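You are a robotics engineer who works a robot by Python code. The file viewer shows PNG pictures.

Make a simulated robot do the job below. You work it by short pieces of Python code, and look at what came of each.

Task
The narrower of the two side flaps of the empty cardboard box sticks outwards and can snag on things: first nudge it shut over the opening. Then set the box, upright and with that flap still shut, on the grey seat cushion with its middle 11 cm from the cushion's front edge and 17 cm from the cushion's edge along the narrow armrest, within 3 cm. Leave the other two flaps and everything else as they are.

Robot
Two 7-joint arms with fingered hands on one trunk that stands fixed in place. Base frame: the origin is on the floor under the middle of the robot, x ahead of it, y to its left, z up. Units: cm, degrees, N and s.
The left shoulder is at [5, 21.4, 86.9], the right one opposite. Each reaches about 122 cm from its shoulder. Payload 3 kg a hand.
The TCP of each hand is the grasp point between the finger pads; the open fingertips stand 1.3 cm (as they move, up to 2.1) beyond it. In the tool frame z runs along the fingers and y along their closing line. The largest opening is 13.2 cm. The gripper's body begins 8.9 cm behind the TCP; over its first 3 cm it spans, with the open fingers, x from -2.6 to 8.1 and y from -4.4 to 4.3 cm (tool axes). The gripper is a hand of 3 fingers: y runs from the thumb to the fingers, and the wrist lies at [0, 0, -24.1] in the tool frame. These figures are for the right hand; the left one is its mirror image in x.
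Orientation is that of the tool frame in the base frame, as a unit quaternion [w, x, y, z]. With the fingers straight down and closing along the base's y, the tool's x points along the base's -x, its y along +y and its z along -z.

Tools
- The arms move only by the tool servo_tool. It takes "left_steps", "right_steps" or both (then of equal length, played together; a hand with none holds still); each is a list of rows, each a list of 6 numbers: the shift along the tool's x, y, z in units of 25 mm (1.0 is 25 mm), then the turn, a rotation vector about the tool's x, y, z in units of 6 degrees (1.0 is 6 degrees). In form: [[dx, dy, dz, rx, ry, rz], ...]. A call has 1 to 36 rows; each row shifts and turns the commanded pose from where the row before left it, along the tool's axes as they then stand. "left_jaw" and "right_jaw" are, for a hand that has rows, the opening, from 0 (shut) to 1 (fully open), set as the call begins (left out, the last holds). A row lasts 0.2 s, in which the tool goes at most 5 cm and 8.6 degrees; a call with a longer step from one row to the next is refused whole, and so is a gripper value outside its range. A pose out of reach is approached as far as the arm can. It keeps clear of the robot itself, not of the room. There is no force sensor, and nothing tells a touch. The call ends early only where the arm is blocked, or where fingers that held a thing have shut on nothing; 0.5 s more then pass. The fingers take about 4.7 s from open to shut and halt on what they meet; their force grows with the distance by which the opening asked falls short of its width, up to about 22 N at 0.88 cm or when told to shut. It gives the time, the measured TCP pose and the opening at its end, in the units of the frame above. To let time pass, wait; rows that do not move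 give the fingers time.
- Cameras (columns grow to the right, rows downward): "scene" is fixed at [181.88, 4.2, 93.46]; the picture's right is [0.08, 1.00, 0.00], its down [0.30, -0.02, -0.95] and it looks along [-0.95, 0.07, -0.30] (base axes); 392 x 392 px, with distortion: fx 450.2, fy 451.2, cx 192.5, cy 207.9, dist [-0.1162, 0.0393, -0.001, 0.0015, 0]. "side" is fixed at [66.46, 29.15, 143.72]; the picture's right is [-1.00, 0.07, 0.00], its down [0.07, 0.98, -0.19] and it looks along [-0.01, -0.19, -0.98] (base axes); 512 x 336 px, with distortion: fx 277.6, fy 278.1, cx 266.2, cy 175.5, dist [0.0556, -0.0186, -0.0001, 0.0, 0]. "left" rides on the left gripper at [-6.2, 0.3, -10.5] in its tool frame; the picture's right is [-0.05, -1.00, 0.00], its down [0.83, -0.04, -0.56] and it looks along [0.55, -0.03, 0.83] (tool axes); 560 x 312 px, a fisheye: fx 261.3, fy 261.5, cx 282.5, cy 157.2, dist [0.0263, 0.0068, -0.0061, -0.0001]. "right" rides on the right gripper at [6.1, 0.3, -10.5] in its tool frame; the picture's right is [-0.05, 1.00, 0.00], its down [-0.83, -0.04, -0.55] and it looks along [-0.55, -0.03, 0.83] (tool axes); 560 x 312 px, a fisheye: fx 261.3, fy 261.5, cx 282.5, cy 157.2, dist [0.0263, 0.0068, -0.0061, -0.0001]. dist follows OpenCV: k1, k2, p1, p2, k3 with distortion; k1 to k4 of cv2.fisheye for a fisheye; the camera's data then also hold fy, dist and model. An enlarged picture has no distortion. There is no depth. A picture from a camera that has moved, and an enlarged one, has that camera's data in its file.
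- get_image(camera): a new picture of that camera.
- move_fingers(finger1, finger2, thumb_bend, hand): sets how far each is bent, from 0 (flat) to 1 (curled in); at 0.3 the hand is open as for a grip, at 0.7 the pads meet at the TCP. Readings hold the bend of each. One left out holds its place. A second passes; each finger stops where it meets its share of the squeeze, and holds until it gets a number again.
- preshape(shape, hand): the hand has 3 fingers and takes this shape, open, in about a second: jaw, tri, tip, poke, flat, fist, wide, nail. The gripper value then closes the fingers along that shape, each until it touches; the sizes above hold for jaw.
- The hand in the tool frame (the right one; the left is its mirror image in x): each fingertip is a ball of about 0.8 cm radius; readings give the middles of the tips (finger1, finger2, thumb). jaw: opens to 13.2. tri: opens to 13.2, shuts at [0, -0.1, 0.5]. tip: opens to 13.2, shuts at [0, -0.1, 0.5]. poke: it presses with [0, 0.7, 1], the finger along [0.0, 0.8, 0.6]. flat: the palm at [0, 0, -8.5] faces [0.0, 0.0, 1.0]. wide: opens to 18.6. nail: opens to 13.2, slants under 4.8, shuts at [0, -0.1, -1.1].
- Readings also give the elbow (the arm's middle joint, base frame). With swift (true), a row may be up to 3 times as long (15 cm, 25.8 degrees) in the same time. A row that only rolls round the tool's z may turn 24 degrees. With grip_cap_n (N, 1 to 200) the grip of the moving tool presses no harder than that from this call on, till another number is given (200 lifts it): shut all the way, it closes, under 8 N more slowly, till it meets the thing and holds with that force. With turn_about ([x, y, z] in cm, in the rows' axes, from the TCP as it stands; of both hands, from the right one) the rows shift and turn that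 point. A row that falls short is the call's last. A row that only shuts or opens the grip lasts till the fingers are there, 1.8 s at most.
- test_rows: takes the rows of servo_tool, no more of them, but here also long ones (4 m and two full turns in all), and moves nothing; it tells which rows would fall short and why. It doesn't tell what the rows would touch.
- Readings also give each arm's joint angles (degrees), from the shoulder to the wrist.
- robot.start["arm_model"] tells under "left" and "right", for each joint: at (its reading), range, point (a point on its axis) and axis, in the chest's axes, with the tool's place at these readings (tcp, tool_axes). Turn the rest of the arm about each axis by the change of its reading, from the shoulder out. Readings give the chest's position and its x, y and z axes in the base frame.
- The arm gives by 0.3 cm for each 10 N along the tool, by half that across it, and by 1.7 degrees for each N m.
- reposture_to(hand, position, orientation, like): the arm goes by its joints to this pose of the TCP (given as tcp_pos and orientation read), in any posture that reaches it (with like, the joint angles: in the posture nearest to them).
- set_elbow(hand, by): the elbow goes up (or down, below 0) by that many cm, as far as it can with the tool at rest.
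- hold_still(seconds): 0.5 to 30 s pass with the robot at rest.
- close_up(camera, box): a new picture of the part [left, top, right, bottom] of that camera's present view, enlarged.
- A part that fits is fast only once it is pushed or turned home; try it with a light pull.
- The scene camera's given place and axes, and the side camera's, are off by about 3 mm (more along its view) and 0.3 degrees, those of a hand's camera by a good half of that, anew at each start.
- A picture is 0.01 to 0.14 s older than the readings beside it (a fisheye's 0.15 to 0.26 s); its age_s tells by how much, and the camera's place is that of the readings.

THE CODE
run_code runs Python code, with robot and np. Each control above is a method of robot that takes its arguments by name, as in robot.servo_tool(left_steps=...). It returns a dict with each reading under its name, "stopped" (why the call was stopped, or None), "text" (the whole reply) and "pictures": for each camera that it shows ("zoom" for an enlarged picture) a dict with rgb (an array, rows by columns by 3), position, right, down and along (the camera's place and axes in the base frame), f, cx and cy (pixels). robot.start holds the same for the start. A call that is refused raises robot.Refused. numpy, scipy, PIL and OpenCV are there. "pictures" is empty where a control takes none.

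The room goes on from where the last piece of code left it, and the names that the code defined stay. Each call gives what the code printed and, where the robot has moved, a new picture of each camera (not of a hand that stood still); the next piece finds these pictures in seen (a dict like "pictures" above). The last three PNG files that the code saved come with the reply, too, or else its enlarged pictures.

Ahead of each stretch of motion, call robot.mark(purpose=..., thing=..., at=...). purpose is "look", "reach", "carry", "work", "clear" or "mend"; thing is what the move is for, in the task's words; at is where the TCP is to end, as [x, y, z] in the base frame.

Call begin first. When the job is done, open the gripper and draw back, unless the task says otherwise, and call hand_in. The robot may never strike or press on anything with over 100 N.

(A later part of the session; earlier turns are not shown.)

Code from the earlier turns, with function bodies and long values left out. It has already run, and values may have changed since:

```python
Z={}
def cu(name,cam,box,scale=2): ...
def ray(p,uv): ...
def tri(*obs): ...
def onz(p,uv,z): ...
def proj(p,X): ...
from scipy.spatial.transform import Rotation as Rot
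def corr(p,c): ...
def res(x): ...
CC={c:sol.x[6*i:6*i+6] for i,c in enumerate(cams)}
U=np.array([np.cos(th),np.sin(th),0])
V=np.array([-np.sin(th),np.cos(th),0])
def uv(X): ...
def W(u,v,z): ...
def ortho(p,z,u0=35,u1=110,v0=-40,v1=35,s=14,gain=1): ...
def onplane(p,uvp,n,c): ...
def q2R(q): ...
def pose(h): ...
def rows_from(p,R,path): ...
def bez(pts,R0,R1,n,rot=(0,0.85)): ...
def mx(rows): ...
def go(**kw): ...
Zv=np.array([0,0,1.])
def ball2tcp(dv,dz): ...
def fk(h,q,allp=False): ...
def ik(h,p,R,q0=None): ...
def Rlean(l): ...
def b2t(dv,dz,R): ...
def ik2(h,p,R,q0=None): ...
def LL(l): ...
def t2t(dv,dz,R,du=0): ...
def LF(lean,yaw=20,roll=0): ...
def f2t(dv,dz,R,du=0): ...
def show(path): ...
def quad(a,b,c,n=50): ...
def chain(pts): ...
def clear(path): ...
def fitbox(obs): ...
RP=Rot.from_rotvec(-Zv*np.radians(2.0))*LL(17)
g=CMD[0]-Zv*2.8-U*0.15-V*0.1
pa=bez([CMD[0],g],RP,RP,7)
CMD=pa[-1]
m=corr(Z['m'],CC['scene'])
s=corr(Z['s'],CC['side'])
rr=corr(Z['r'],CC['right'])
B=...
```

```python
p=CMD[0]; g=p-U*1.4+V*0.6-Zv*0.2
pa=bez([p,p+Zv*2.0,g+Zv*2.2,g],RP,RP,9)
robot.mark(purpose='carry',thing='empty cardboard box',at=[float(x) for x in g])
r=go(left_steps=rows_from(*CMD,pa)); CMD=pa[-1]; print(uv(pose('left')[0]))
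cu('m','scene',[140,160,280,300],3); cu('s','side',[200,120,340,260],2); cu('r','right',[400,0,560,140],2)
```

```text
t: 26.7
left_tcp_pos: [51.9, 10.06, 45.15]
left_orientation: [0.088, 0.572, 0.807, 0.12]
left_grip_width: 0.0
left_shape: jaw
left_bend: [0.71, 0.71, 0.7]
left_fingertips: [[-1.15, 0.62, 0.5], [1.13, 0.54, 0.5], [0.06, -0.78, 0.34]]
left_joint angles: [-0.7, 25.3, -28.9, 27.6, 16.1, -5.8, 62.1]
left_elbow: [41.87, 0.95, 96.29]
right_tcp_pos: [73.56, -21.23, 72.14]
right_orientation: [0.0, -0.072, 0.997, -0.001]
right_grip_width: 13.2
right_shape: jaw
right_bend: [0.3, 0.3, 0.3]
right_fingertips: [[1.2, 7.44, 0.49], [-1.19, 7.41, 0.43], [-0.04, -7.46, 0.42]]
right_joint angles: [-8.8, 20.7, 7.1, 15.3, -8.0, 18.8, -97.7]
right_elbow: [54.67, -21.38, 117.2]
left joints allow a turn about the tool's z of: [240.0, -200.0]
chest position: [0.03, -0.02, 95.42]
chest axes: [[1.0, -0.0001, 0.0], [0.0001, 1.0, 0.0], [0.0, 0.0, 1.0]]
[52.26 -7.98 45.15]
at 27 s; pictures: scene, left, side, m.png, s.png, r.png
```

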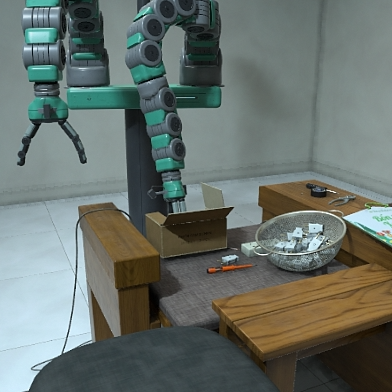

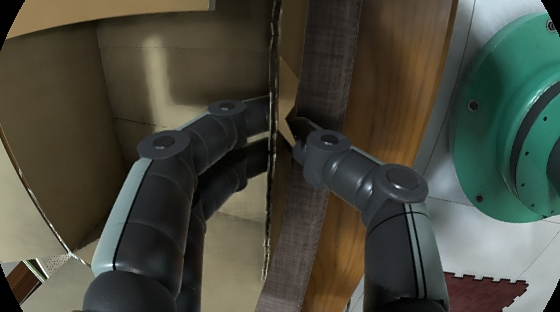

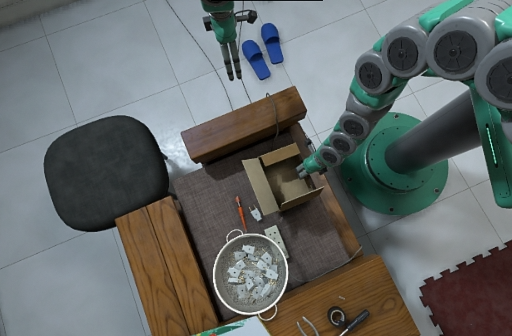

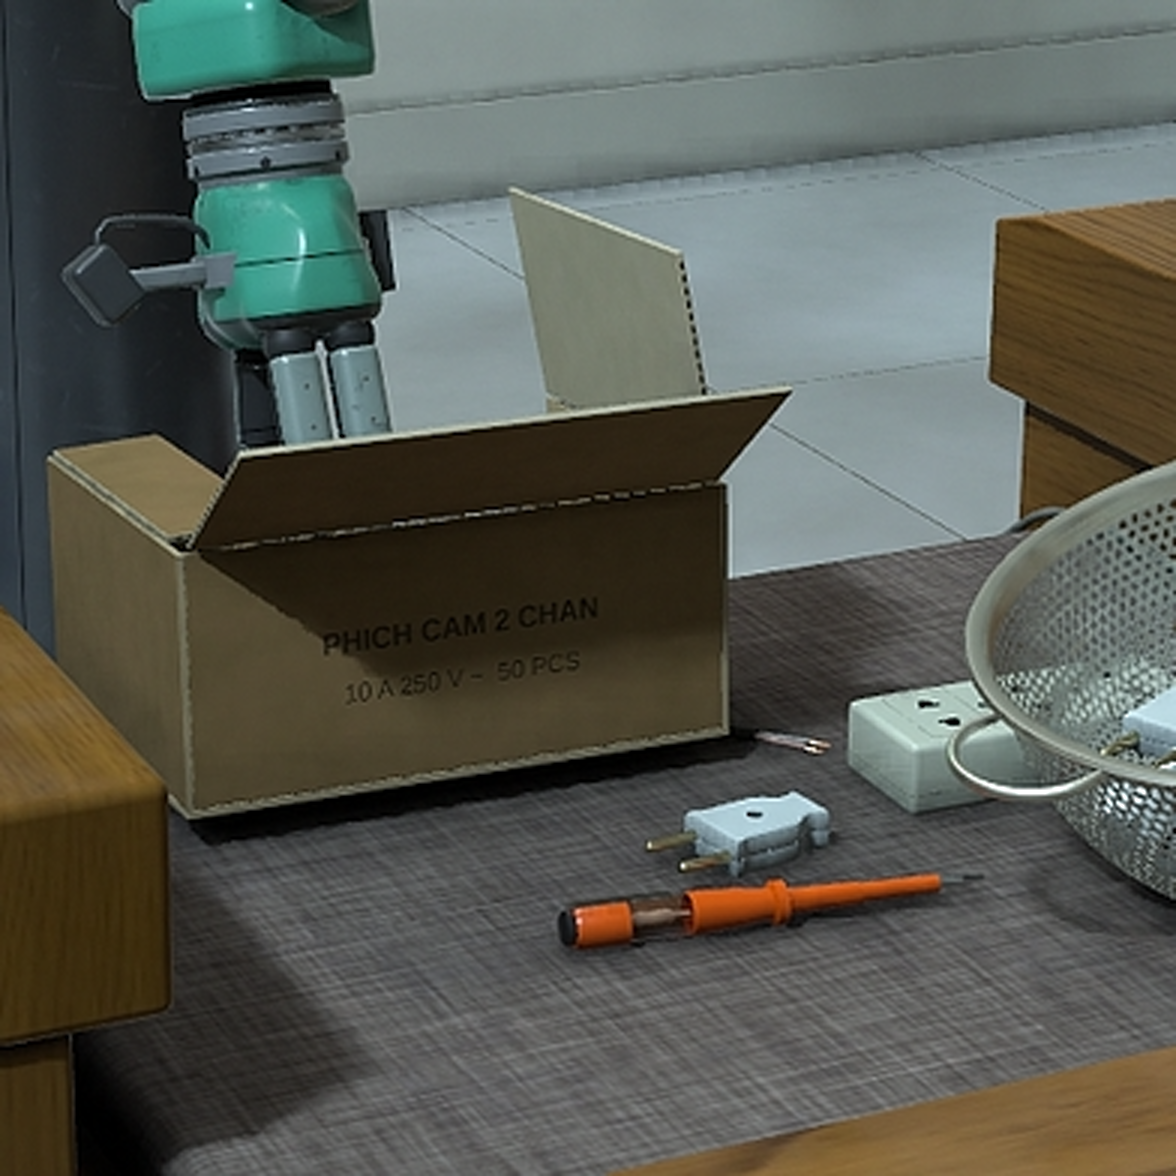

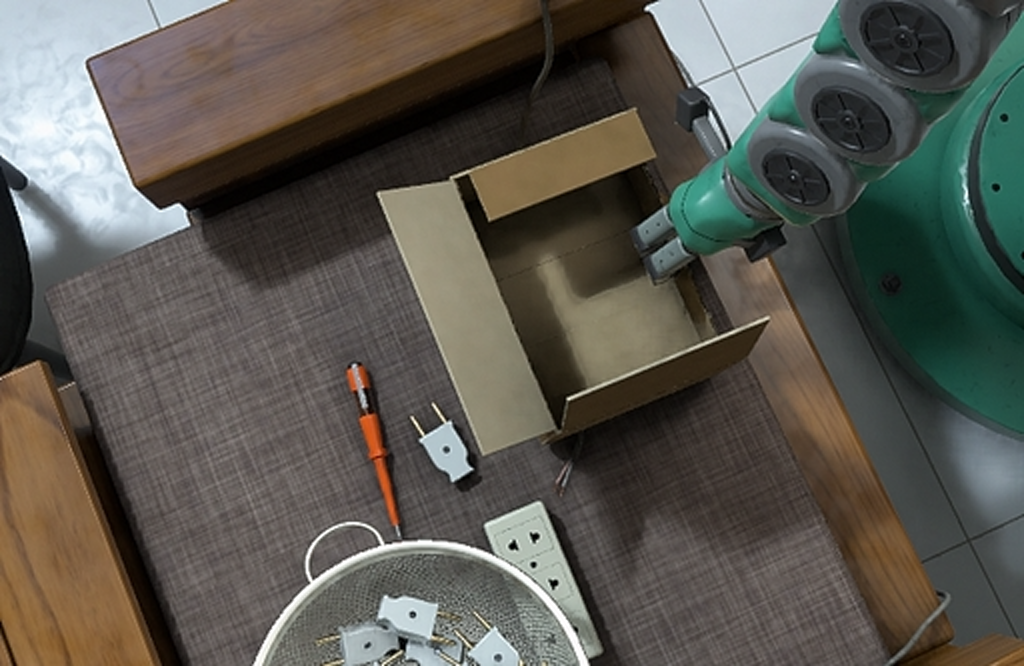

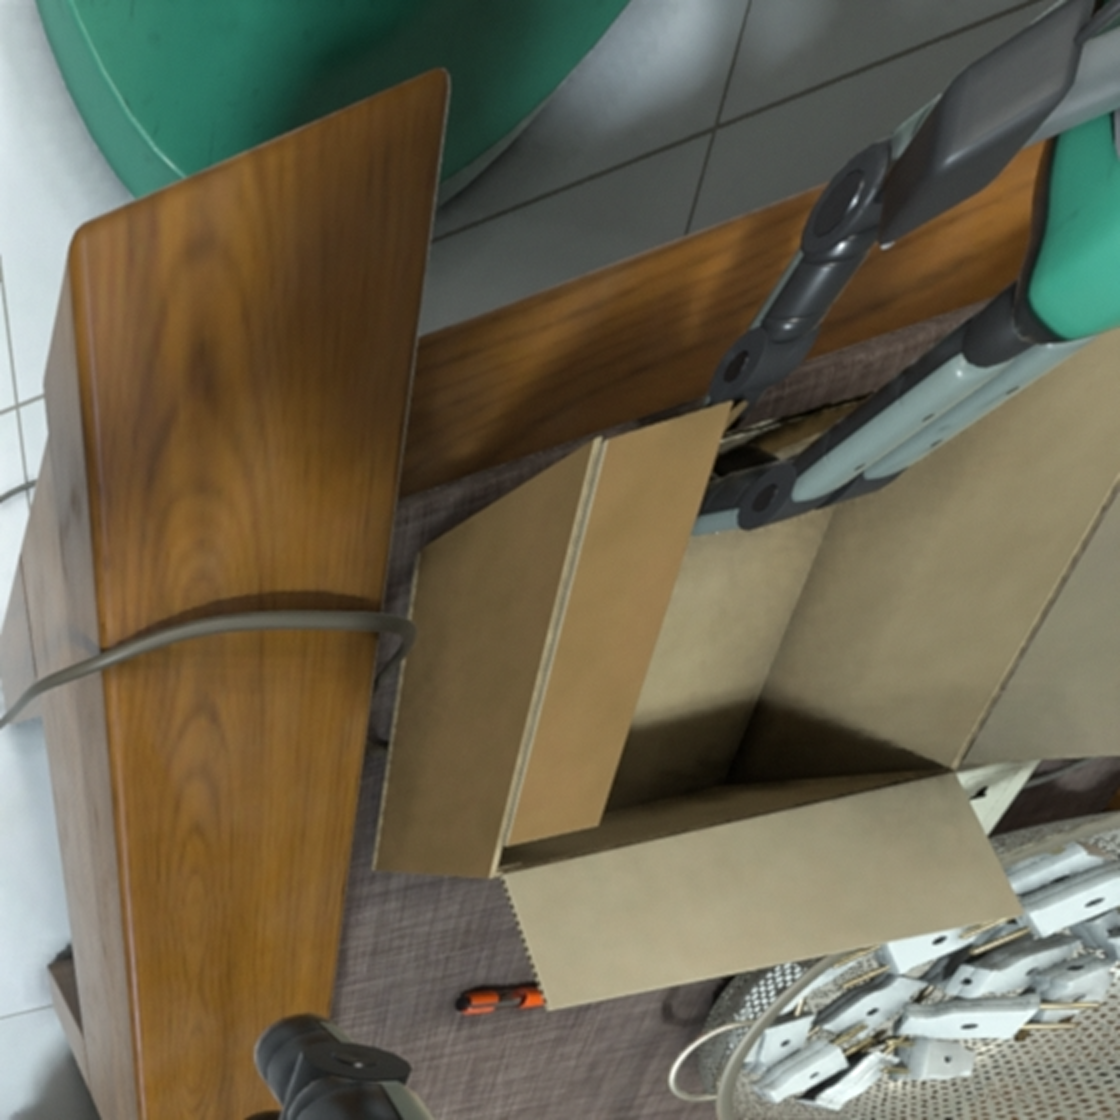

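```python
m=corr(Z['m'],CC['scene']); s=corr(Z['s'],CC['side']); rr=corr(Z['r'],CC['right'])
B,RB=fitbox([(m,'bot_fr',(189,819)),(m,'top_br',(48,459)),(m,'top_fr',(181,557)),(m,'uf_tip_back',(511,188)),(m,'uf_tip_front',(682,255)),(m,'top_fl',(726,483)),(m,'bot_fl',(728,735)),(m,'wf_tip_r',(240,453)),(m,'wf_tip_l',(793,388)),
 (s,'wf_tip_r',(377,193)),(s,'wf_tip_l',(482,455)),(s,'uf_tip_back',(769,317)),(s,'uf_tip_front',(566,399)),(s,'top_fr',(451,177)),
 (rr,'bot_fr',(374,868)),(rr,'bot_br',(419,550)),(rr,'top_fr',(494,877)),(rr,'wf_tip_r',(548,1008)),(rr,'wf_tip_l',(1025,914))])
for k in B: print(k,uv(B[k]))
c=uv(np.mean([B[k] for k in B if k[:3]=='bot'],0))
if np.hypot(c[0]-60.8,c[1]+9.1)<1.9 and min(B['bot_bl'][2],B['bot_br'][2])<42.5:
    robot.mark(purpose='clear',thing='empty cardboard box',at=[float(x) for x in CMD[0]])
    r=go(left_steps=[[0]*6],left_jaw=0.28)
    cu('m','scene',[140,160,280,300],3); cu('s','side',[200,120,340,260],2); cu('r','right',[400,0,560,140],2)
```

```text
centre [59.57 -8.57 42.94] rot(u,v,z) [-0.22 -4.34 -3.2 ] res 0.17
top_fr [ 65.84 -18.47  52.32]
wf_tip_r [ 71.18 -18.38  57.31]
uf_tip_back [51.4   0.09 59.2 ]
uf_tip_front [65.51 -0.32 60.28]
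top_bl [51.93  1.5  51.19]
top_fl [66.51  1.03 52.24]
bot_bl [52.7   1.4  42.43]
wf_tip_l [71.81  0.54 57.17]
bot_fr [ 66.53 -18.54  43.5 ]
bot_br [ 51.86 -18.13  42.39]
top_br [ 51.2  -18.08  51.21]
bot_fl [67.18  0.98 43.44]
t: 28.3
left_tcp_pos: [51.87, 10.14, 45.05]
left_orientation: [0.087, 0.572, 0.807, 0.12]
left_grip_width: 3.64
left_shape: jaw
left_bend: [0.59, 0.59, 0.59]
left_fingertips: [[-1.15, 2.58, 0.49], [1.12, 2.62, 0.52], [0.0, -2.69, 0.37]]
left_joint angles: [-0.4, 25.3, -29.2, 27.5, 16.5, -5.7, 61.9]
left_elbow: [41.85, 0.65, 96.25]
right_tcp_pos: [73.56, -21.23, 72.14]
right_orientation: [0.0, -0.072, 0.997, -0.001]
right_grip_width: 13.2
right_shape: jaw
right_bend: [0.3, 0.3, 0.3]
right_fingertips: [[1.2, 7.44, 0.49], [-1.19, 7.41, 0.43], [-0.04, -7.46, 0.42]]
right_joint angles: [-8.8, 20.7, 7.1, 15.3, -8.0, 18.8, -97.7]
right_elbow: [54.67, -21.38, 117.2]
left joints allow a turn about the tool's z of: [240.0, -200.0]
chest position: [0.03, -0.02, 95.42]
chest axes: [[1.0, 0.0, 0.0], [0.0, 1.0, 0.0], [0.0, 0.0, 1.0]]
at 28 s; pictures: scene, left, side, m.png, s.png, r.png
```

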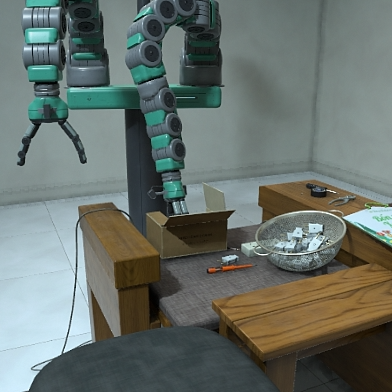

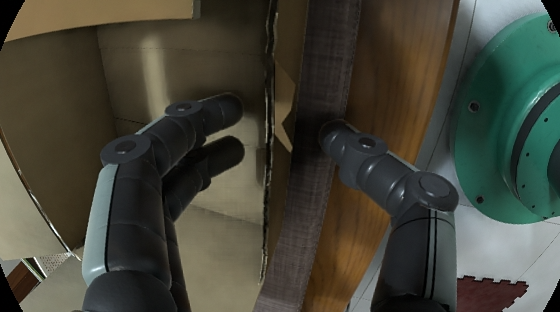

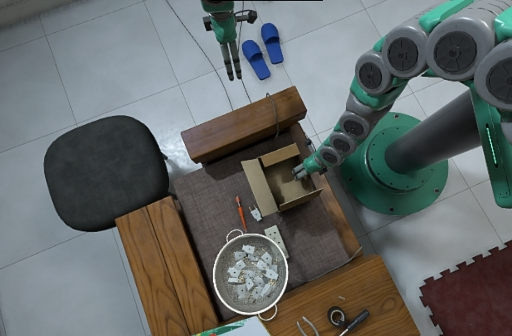

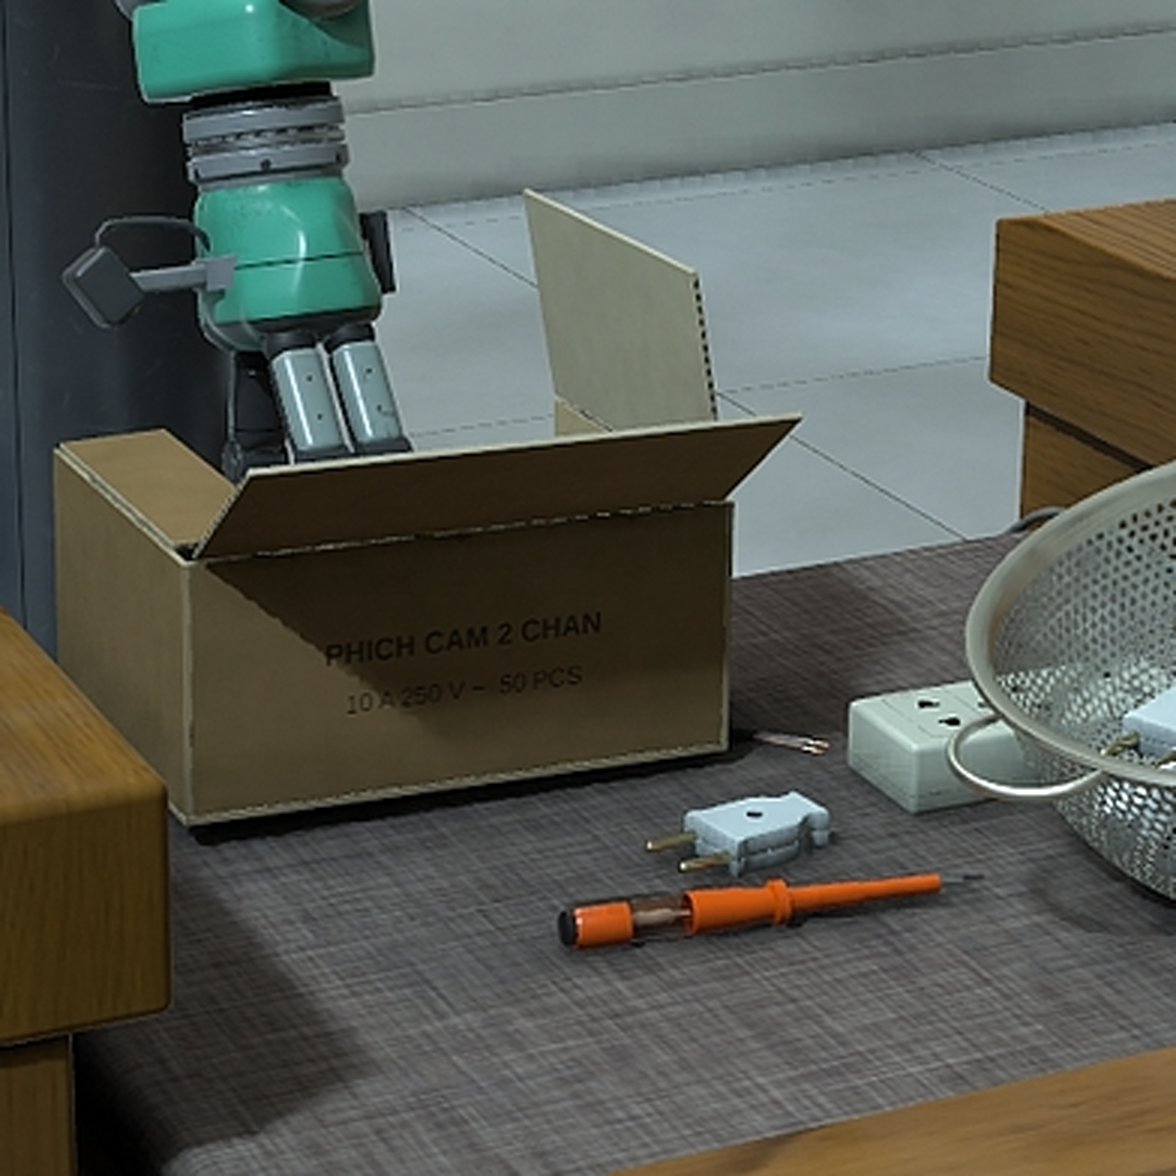

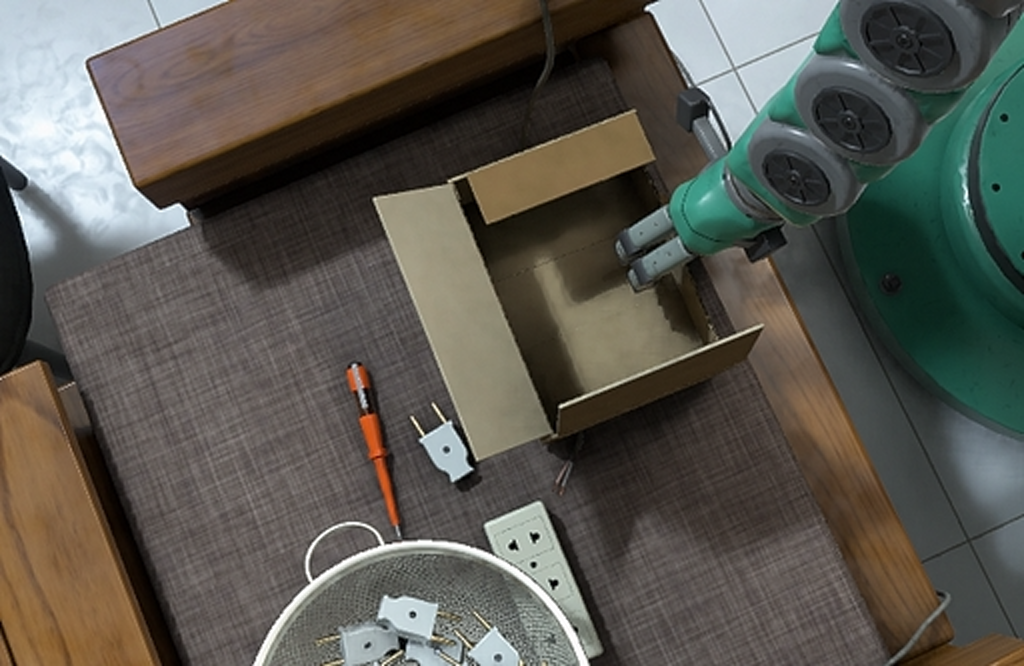

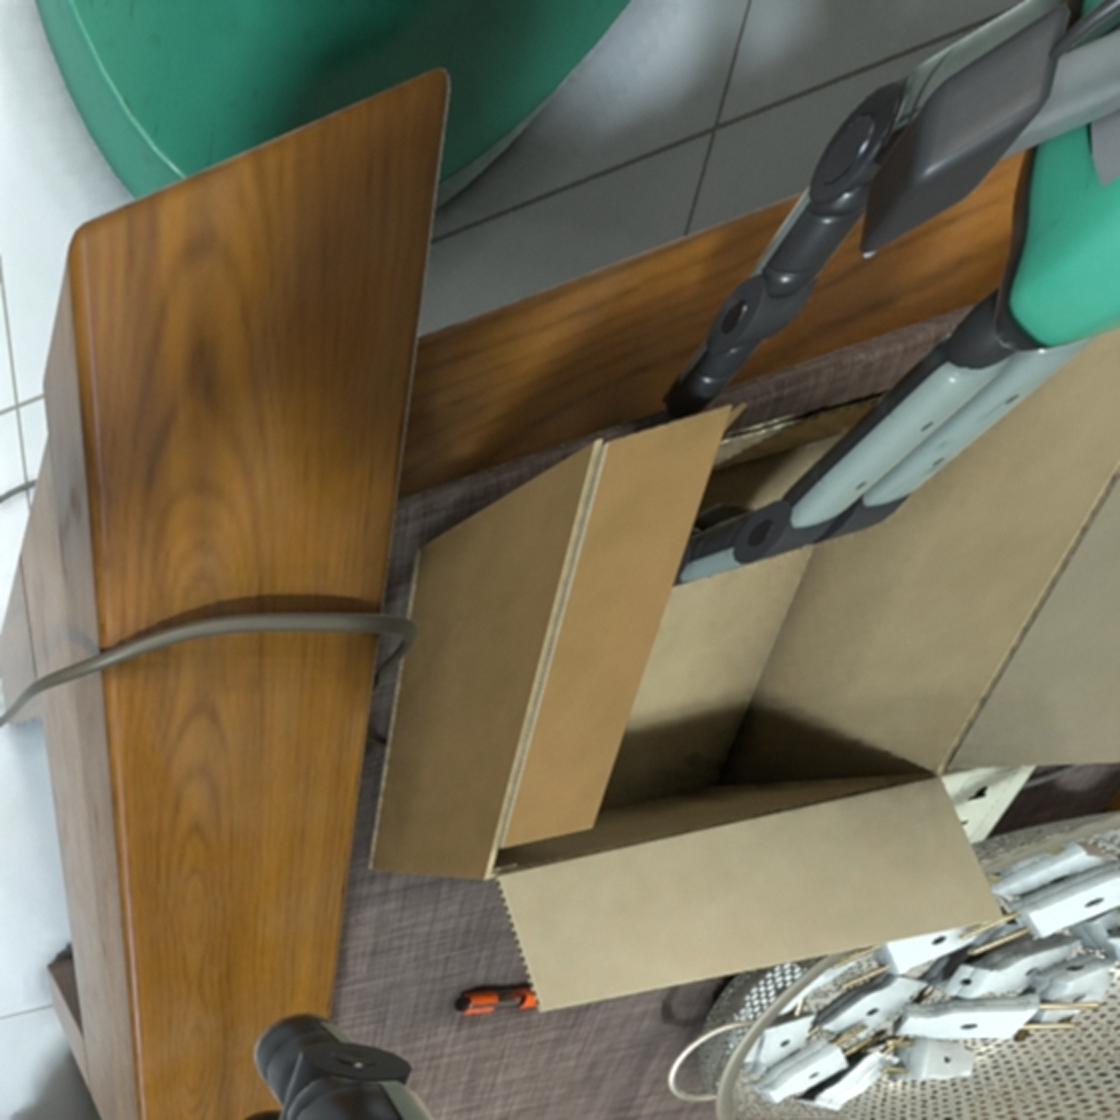

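```python
m=corr(Z['m'],CC['scene']); s=corr(Z['s'],CC['side']); rr=corr(Z['r'],CC['right'])
B,RB=fitbox([(m,'bot_fr',(189,827)),(m,'top_br',(54,452)),(m,'top_fr',(186,568)),(m,'uf_tip_back',(526,190)),(m,'uf_tip_front',(695,274)),(m,'top_fl',(733,501)),(m,'bot_fl',(729,750)),(m,'wf_tip_r',(248,471)),(m,'wf_tip_l',(803,417)),
 (s,'wf_tip_r',(373,199)),(s,'wf_tip_l',(476,461)),(s,'uf_tip_back',(763,324)),(s,'uf_tip_front',(559,405)),(s,'top_fr',(448,180)),
 (rr,'bot_fr',(371,868)),(rr,'bot_br',(419,549)),(rr,'top_fr',(490,879)),(rr,'wf_tip_r',(540,1011)),(rr,'wf_tip_l',(1002,921))])
for k in B: print(k,uv(B[k]))
cu('l2','left',[200,0,400,312],2)
cu('m2','scene',[140,225,250,275],3)
g=W(52,-8,68)
pa=bez([CMD[0],CMD[0]+Zv*8,g],RP,Rot.from_rotvec(-Zv*np.radians(2.0))*LL(5),17,rot=(0.3,1))
print(robot.test_rows(left_steps=rows_from(*CMD,pa))['text'])
```

```text
centre [59.55 -8.56 42.74] rot(u,v,z) [-0.99 -2.5  -3.42] res 0.18
top_fr [ 66.08 -18.37  52.04]
wf_tip_r [ 71.58 -18.24  56.85]
uf_tip_back [51.95  0.34 59.16]
uf_tip_front [66.09 -0.12 59.78]
top_bl [52.23  1.65 51.11]
top_fl [66.83  1.12 51.7 ]
bot_bl [52.72  1.44 42.33]
wf_tip_l [72.28  0.67 56.45]
bot_fr [ 66.48 -18.55  43.21]
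bot_br [ 51.79 -18.09  42.56]
top_br [ 51.41 -17.92  51.4 ]
bot_fl [67.21  0.96 42.87]
every row is in reach
left fingertips at the last pose, as now bent (base frame): [[54.6, 9.8, 67.7], [53.8, 12.0, 67.7], [49.2, 9.2, 67.3]]
at 28 s; pictures: scene, side, l2.png, m2.png
```

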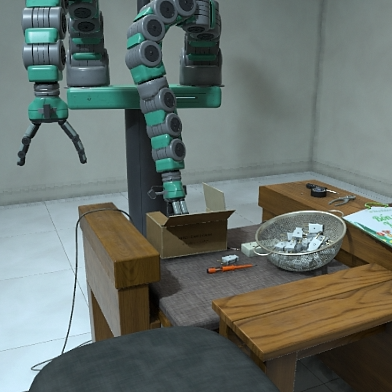

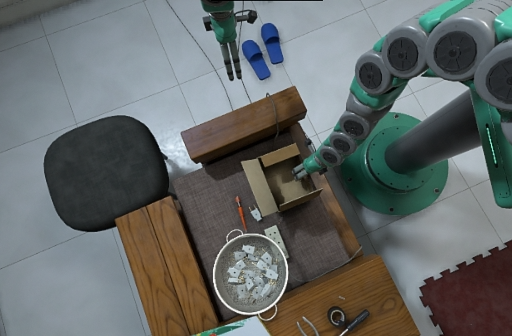

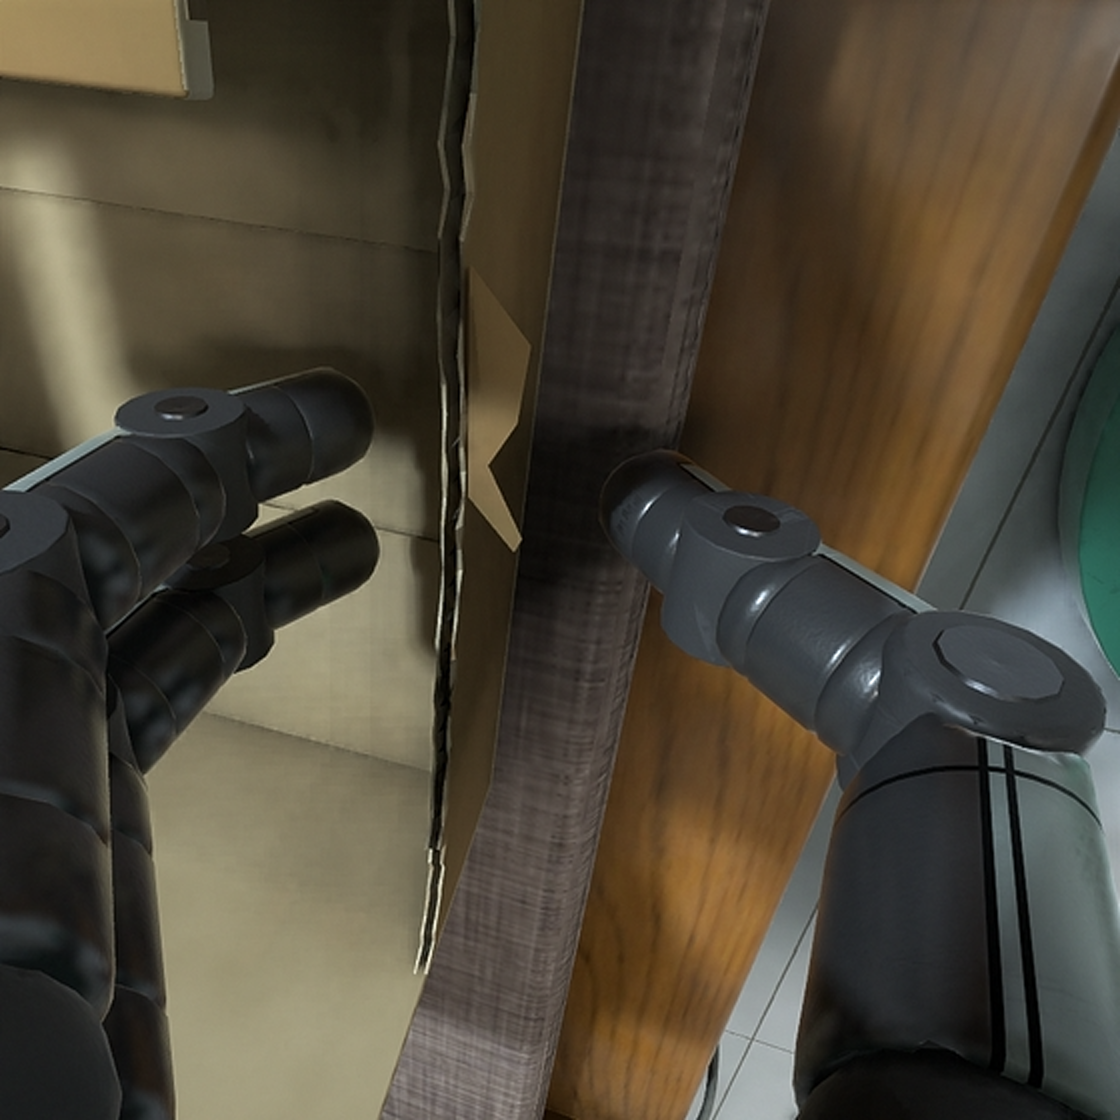

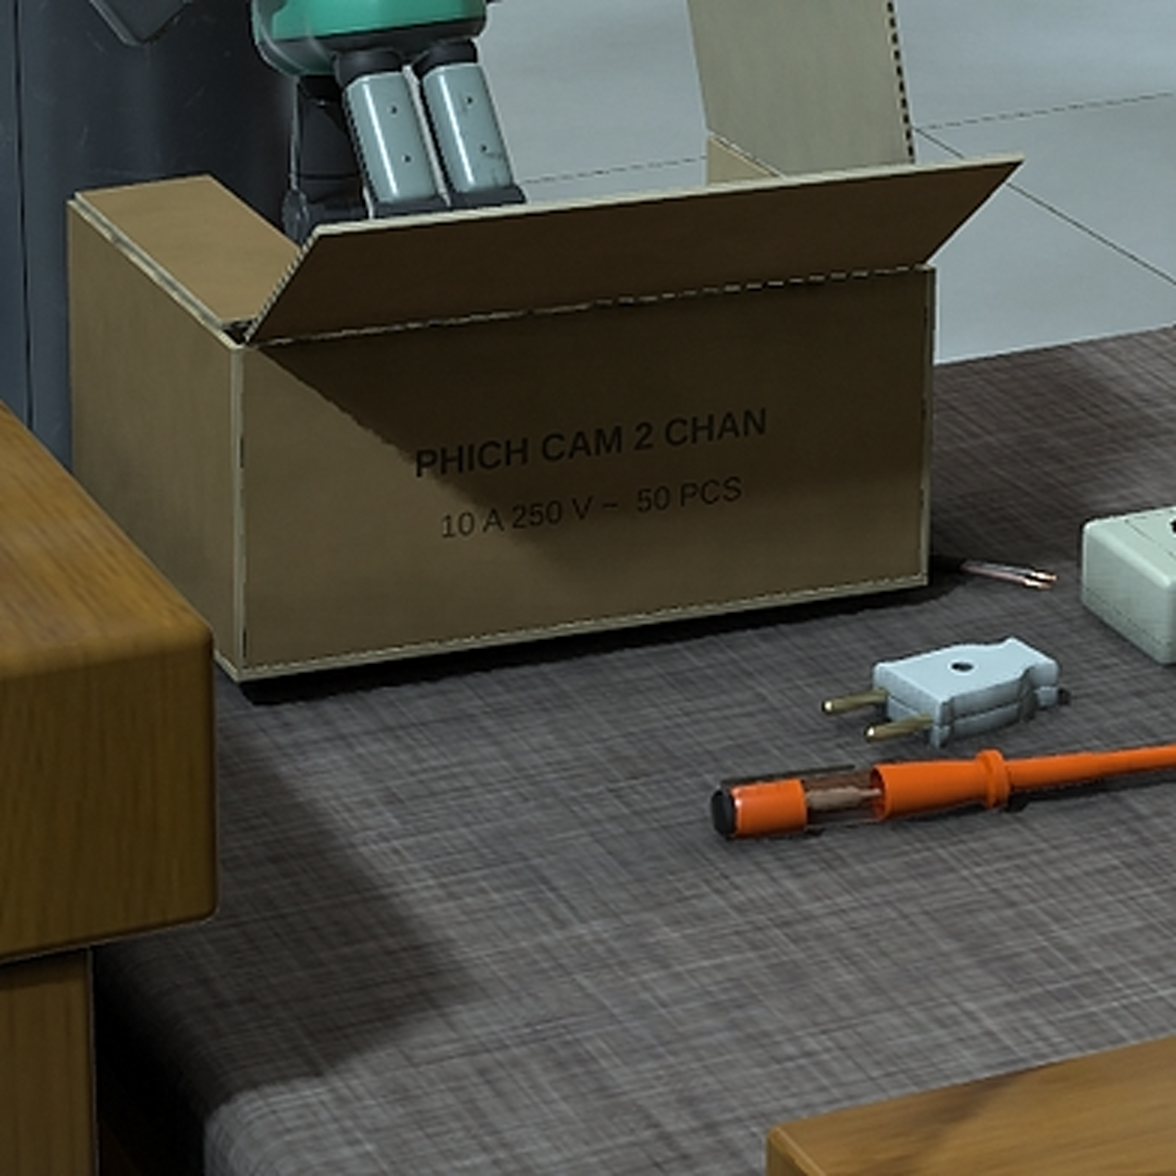

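```python
g=W(52.5,-8.5,72)
pa=bez([CMD[0],CMD[0]+Zv*9,g],RP,Rot.from_rotvec(-Zv*np.radians(2.0))*LL(3),17,rot=(0.25,1))
rows=rows_from(*CMD,pa); t=robot.test_rows(left_steps=rows)['text']; print(t)
if 'every row' in t:
    robot.mark(purpose='clear',thing='empty cardboard box',at=[float(x) for x in g])
    r=go(left_steps=rows,left_jaw=1.0); CMD=pa[-1]
    cu('m','scene',[140,160,280,300],3); cu('s','side',[200,120,340,260],2); cu('r','right',[400,0,560,140],2)
```

```text
every row is in reach
left fingertips at the last pose, as now bent (base frame): [[55.2, 9.5, 71.6], [54.4, 11.7, 71.6], [49.8, 8.8, 71.4]]
t: 32.1
left_tcp_pos: [52.33, 9.72, 71.8]
left_orientation: [0.016, 0.579, 0.815, 0.023]
left_grip_width: 13.19
left_shape: jaw
left_bend: [0.3, 0.3, 0.29]
left_fingertips: [[-1.15, 7.44, 0.43], [1.18, 7.43, 0.46], [0.03, -7.43, 0.43]]
left_joint angles: [-15.9, 12.9, 2.0, 30.2, -15.9, 6.1, 47.5]
left_elbow: [43.98, 12.17, 123.67]
right_tcp_pos: [73.56, -21.23, 72.14]
right_orientation: [0.0, -0.072, 0.997, -0.001]
right_grip_width: 13.2
right_shape: jaw
right_bend: [0.3, 0.3, 0.3]
right_fingertips: [[1.2, 7.44, 0.49], [-1.19, 7.41, 0.43], [-0.04, -7.46, 0.42]]
right_joint angles: [-8.8, 20.7, 7.1, 15.3, -8.0, 18.8, -97.7]
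right_elbow: [54.67, -21.38, 117.2]
left joints allow a turn about the tool's z of: [250.0, -180.0]
chest position: [0.03, -0.02, 95.42]
chest axes: [[1.0, 0.0, 0.0], [0.0, 1.0, 0.0], [0.0, 0.0, 1.0]]
at 32 s; pictures: scene, left, side, m.png, s.png, r.png
```

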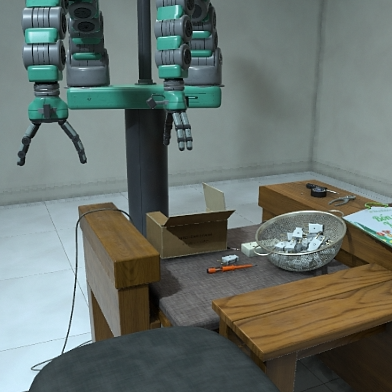

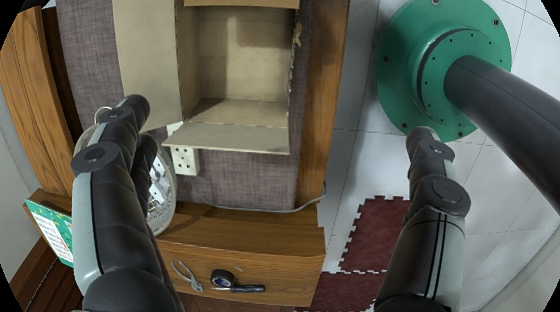

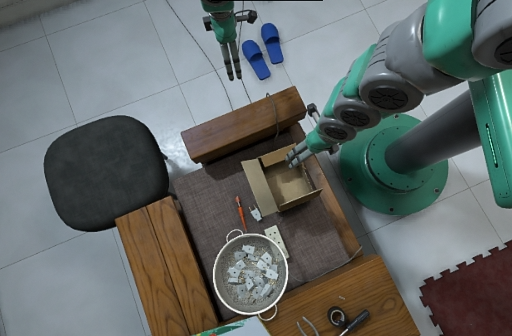

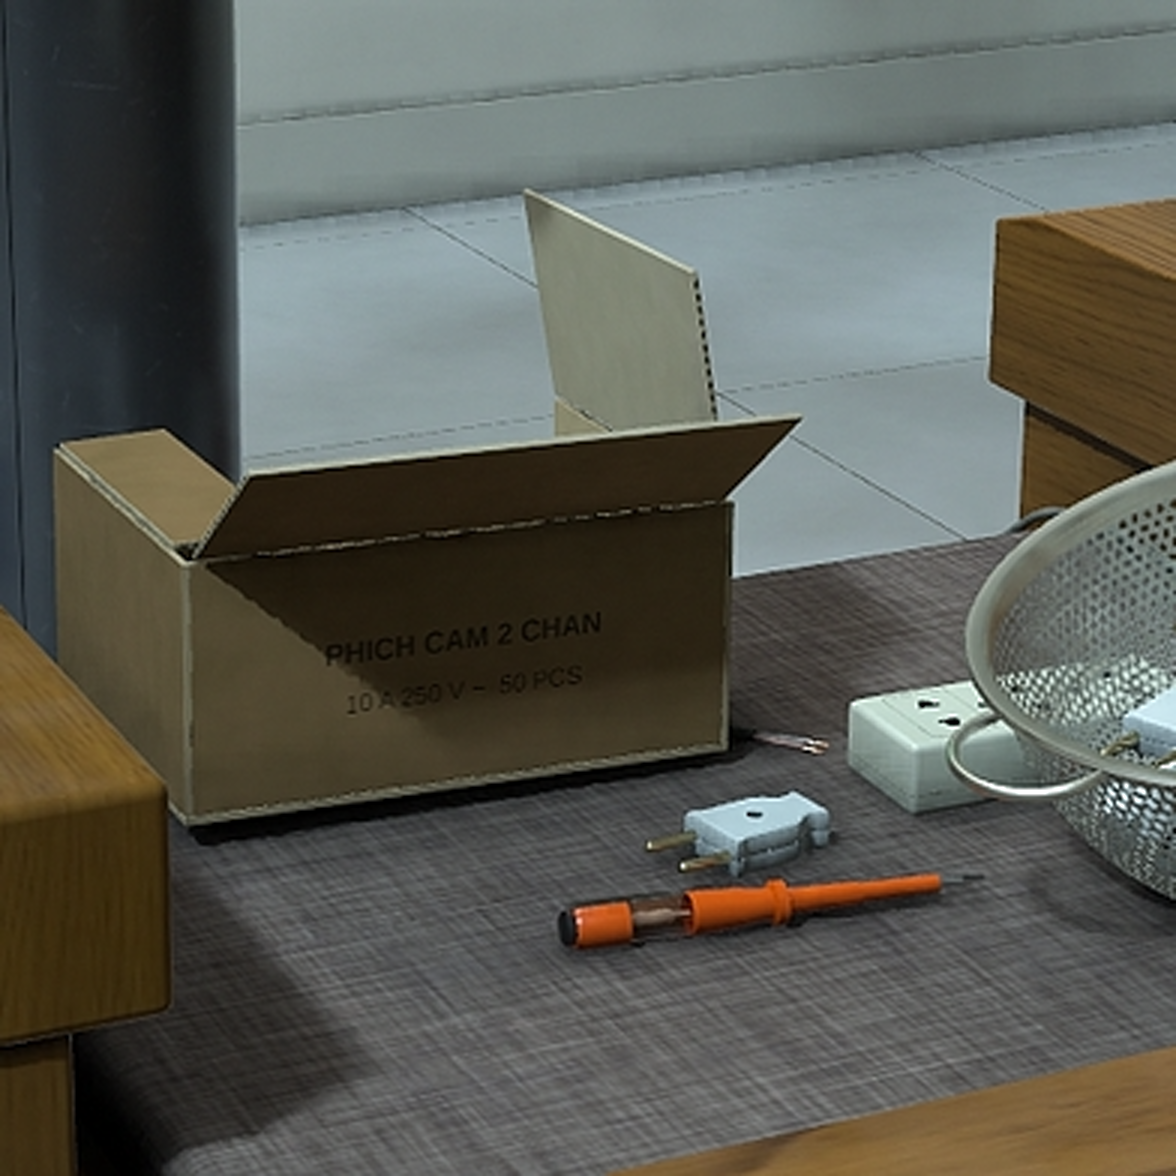

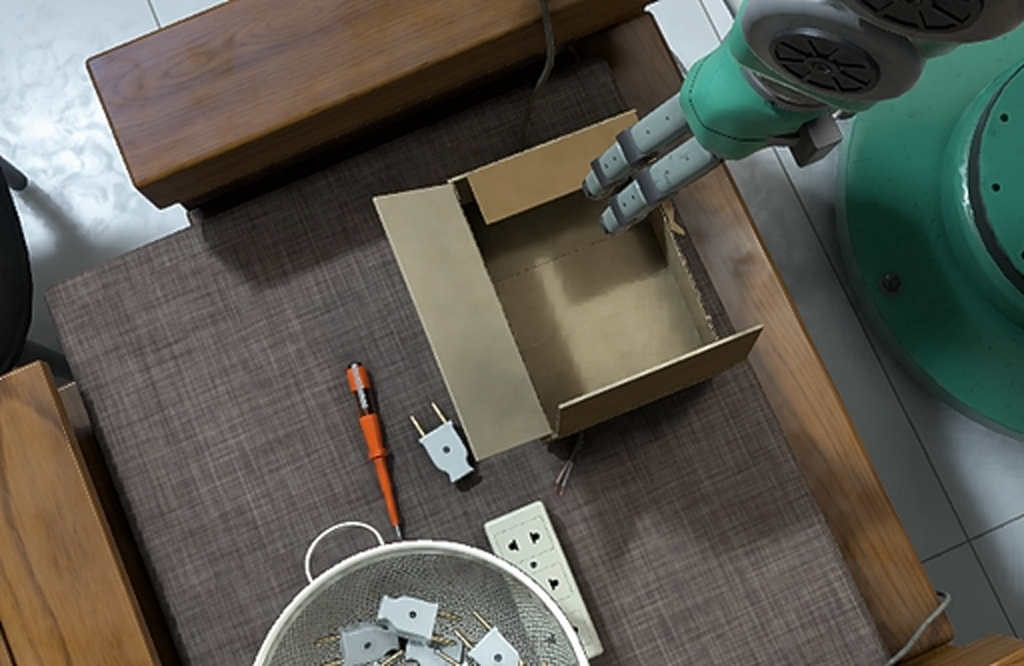

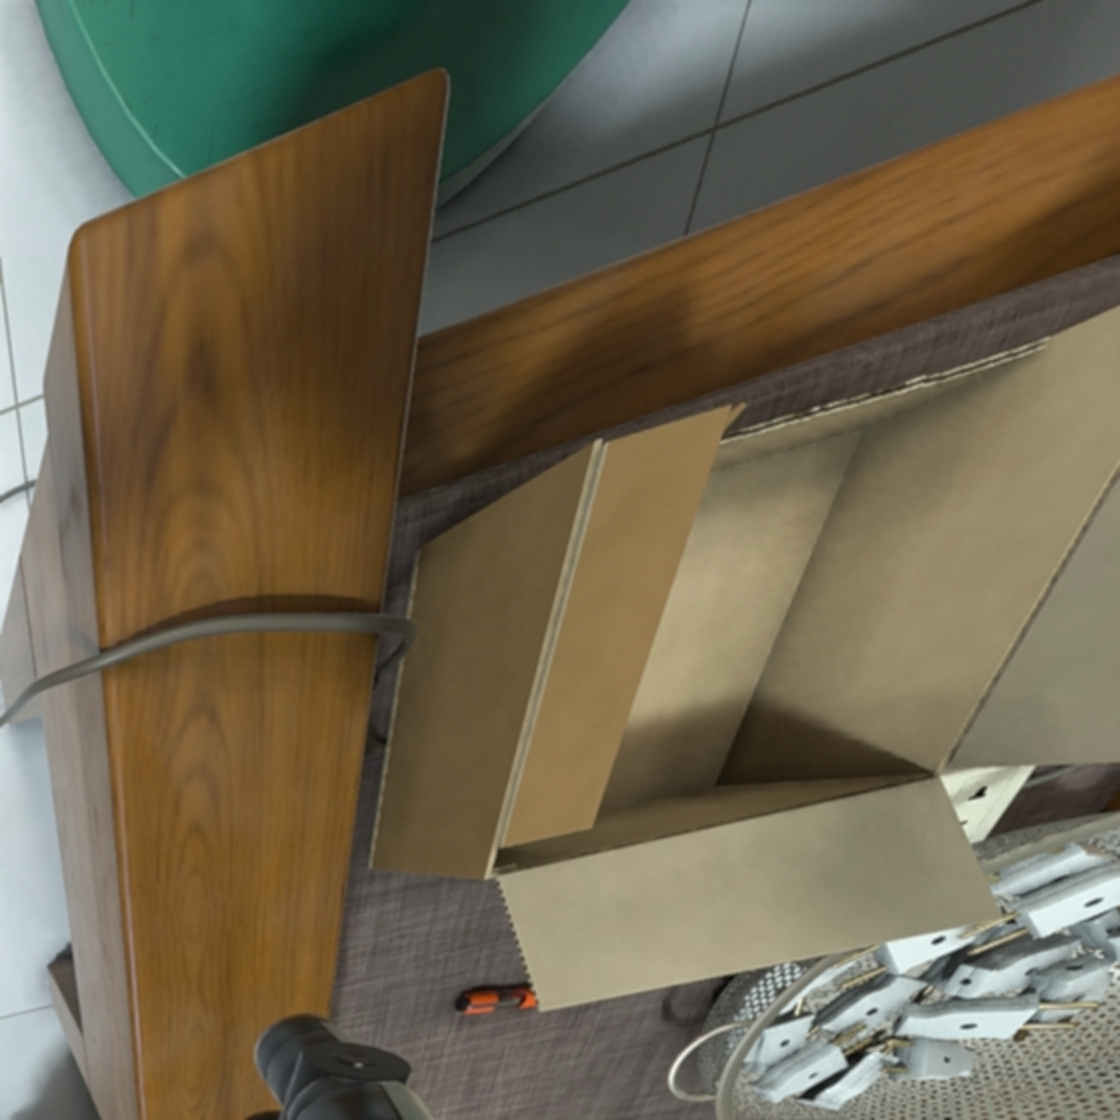

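Request:
hand_in()

```text
Handed in.
```

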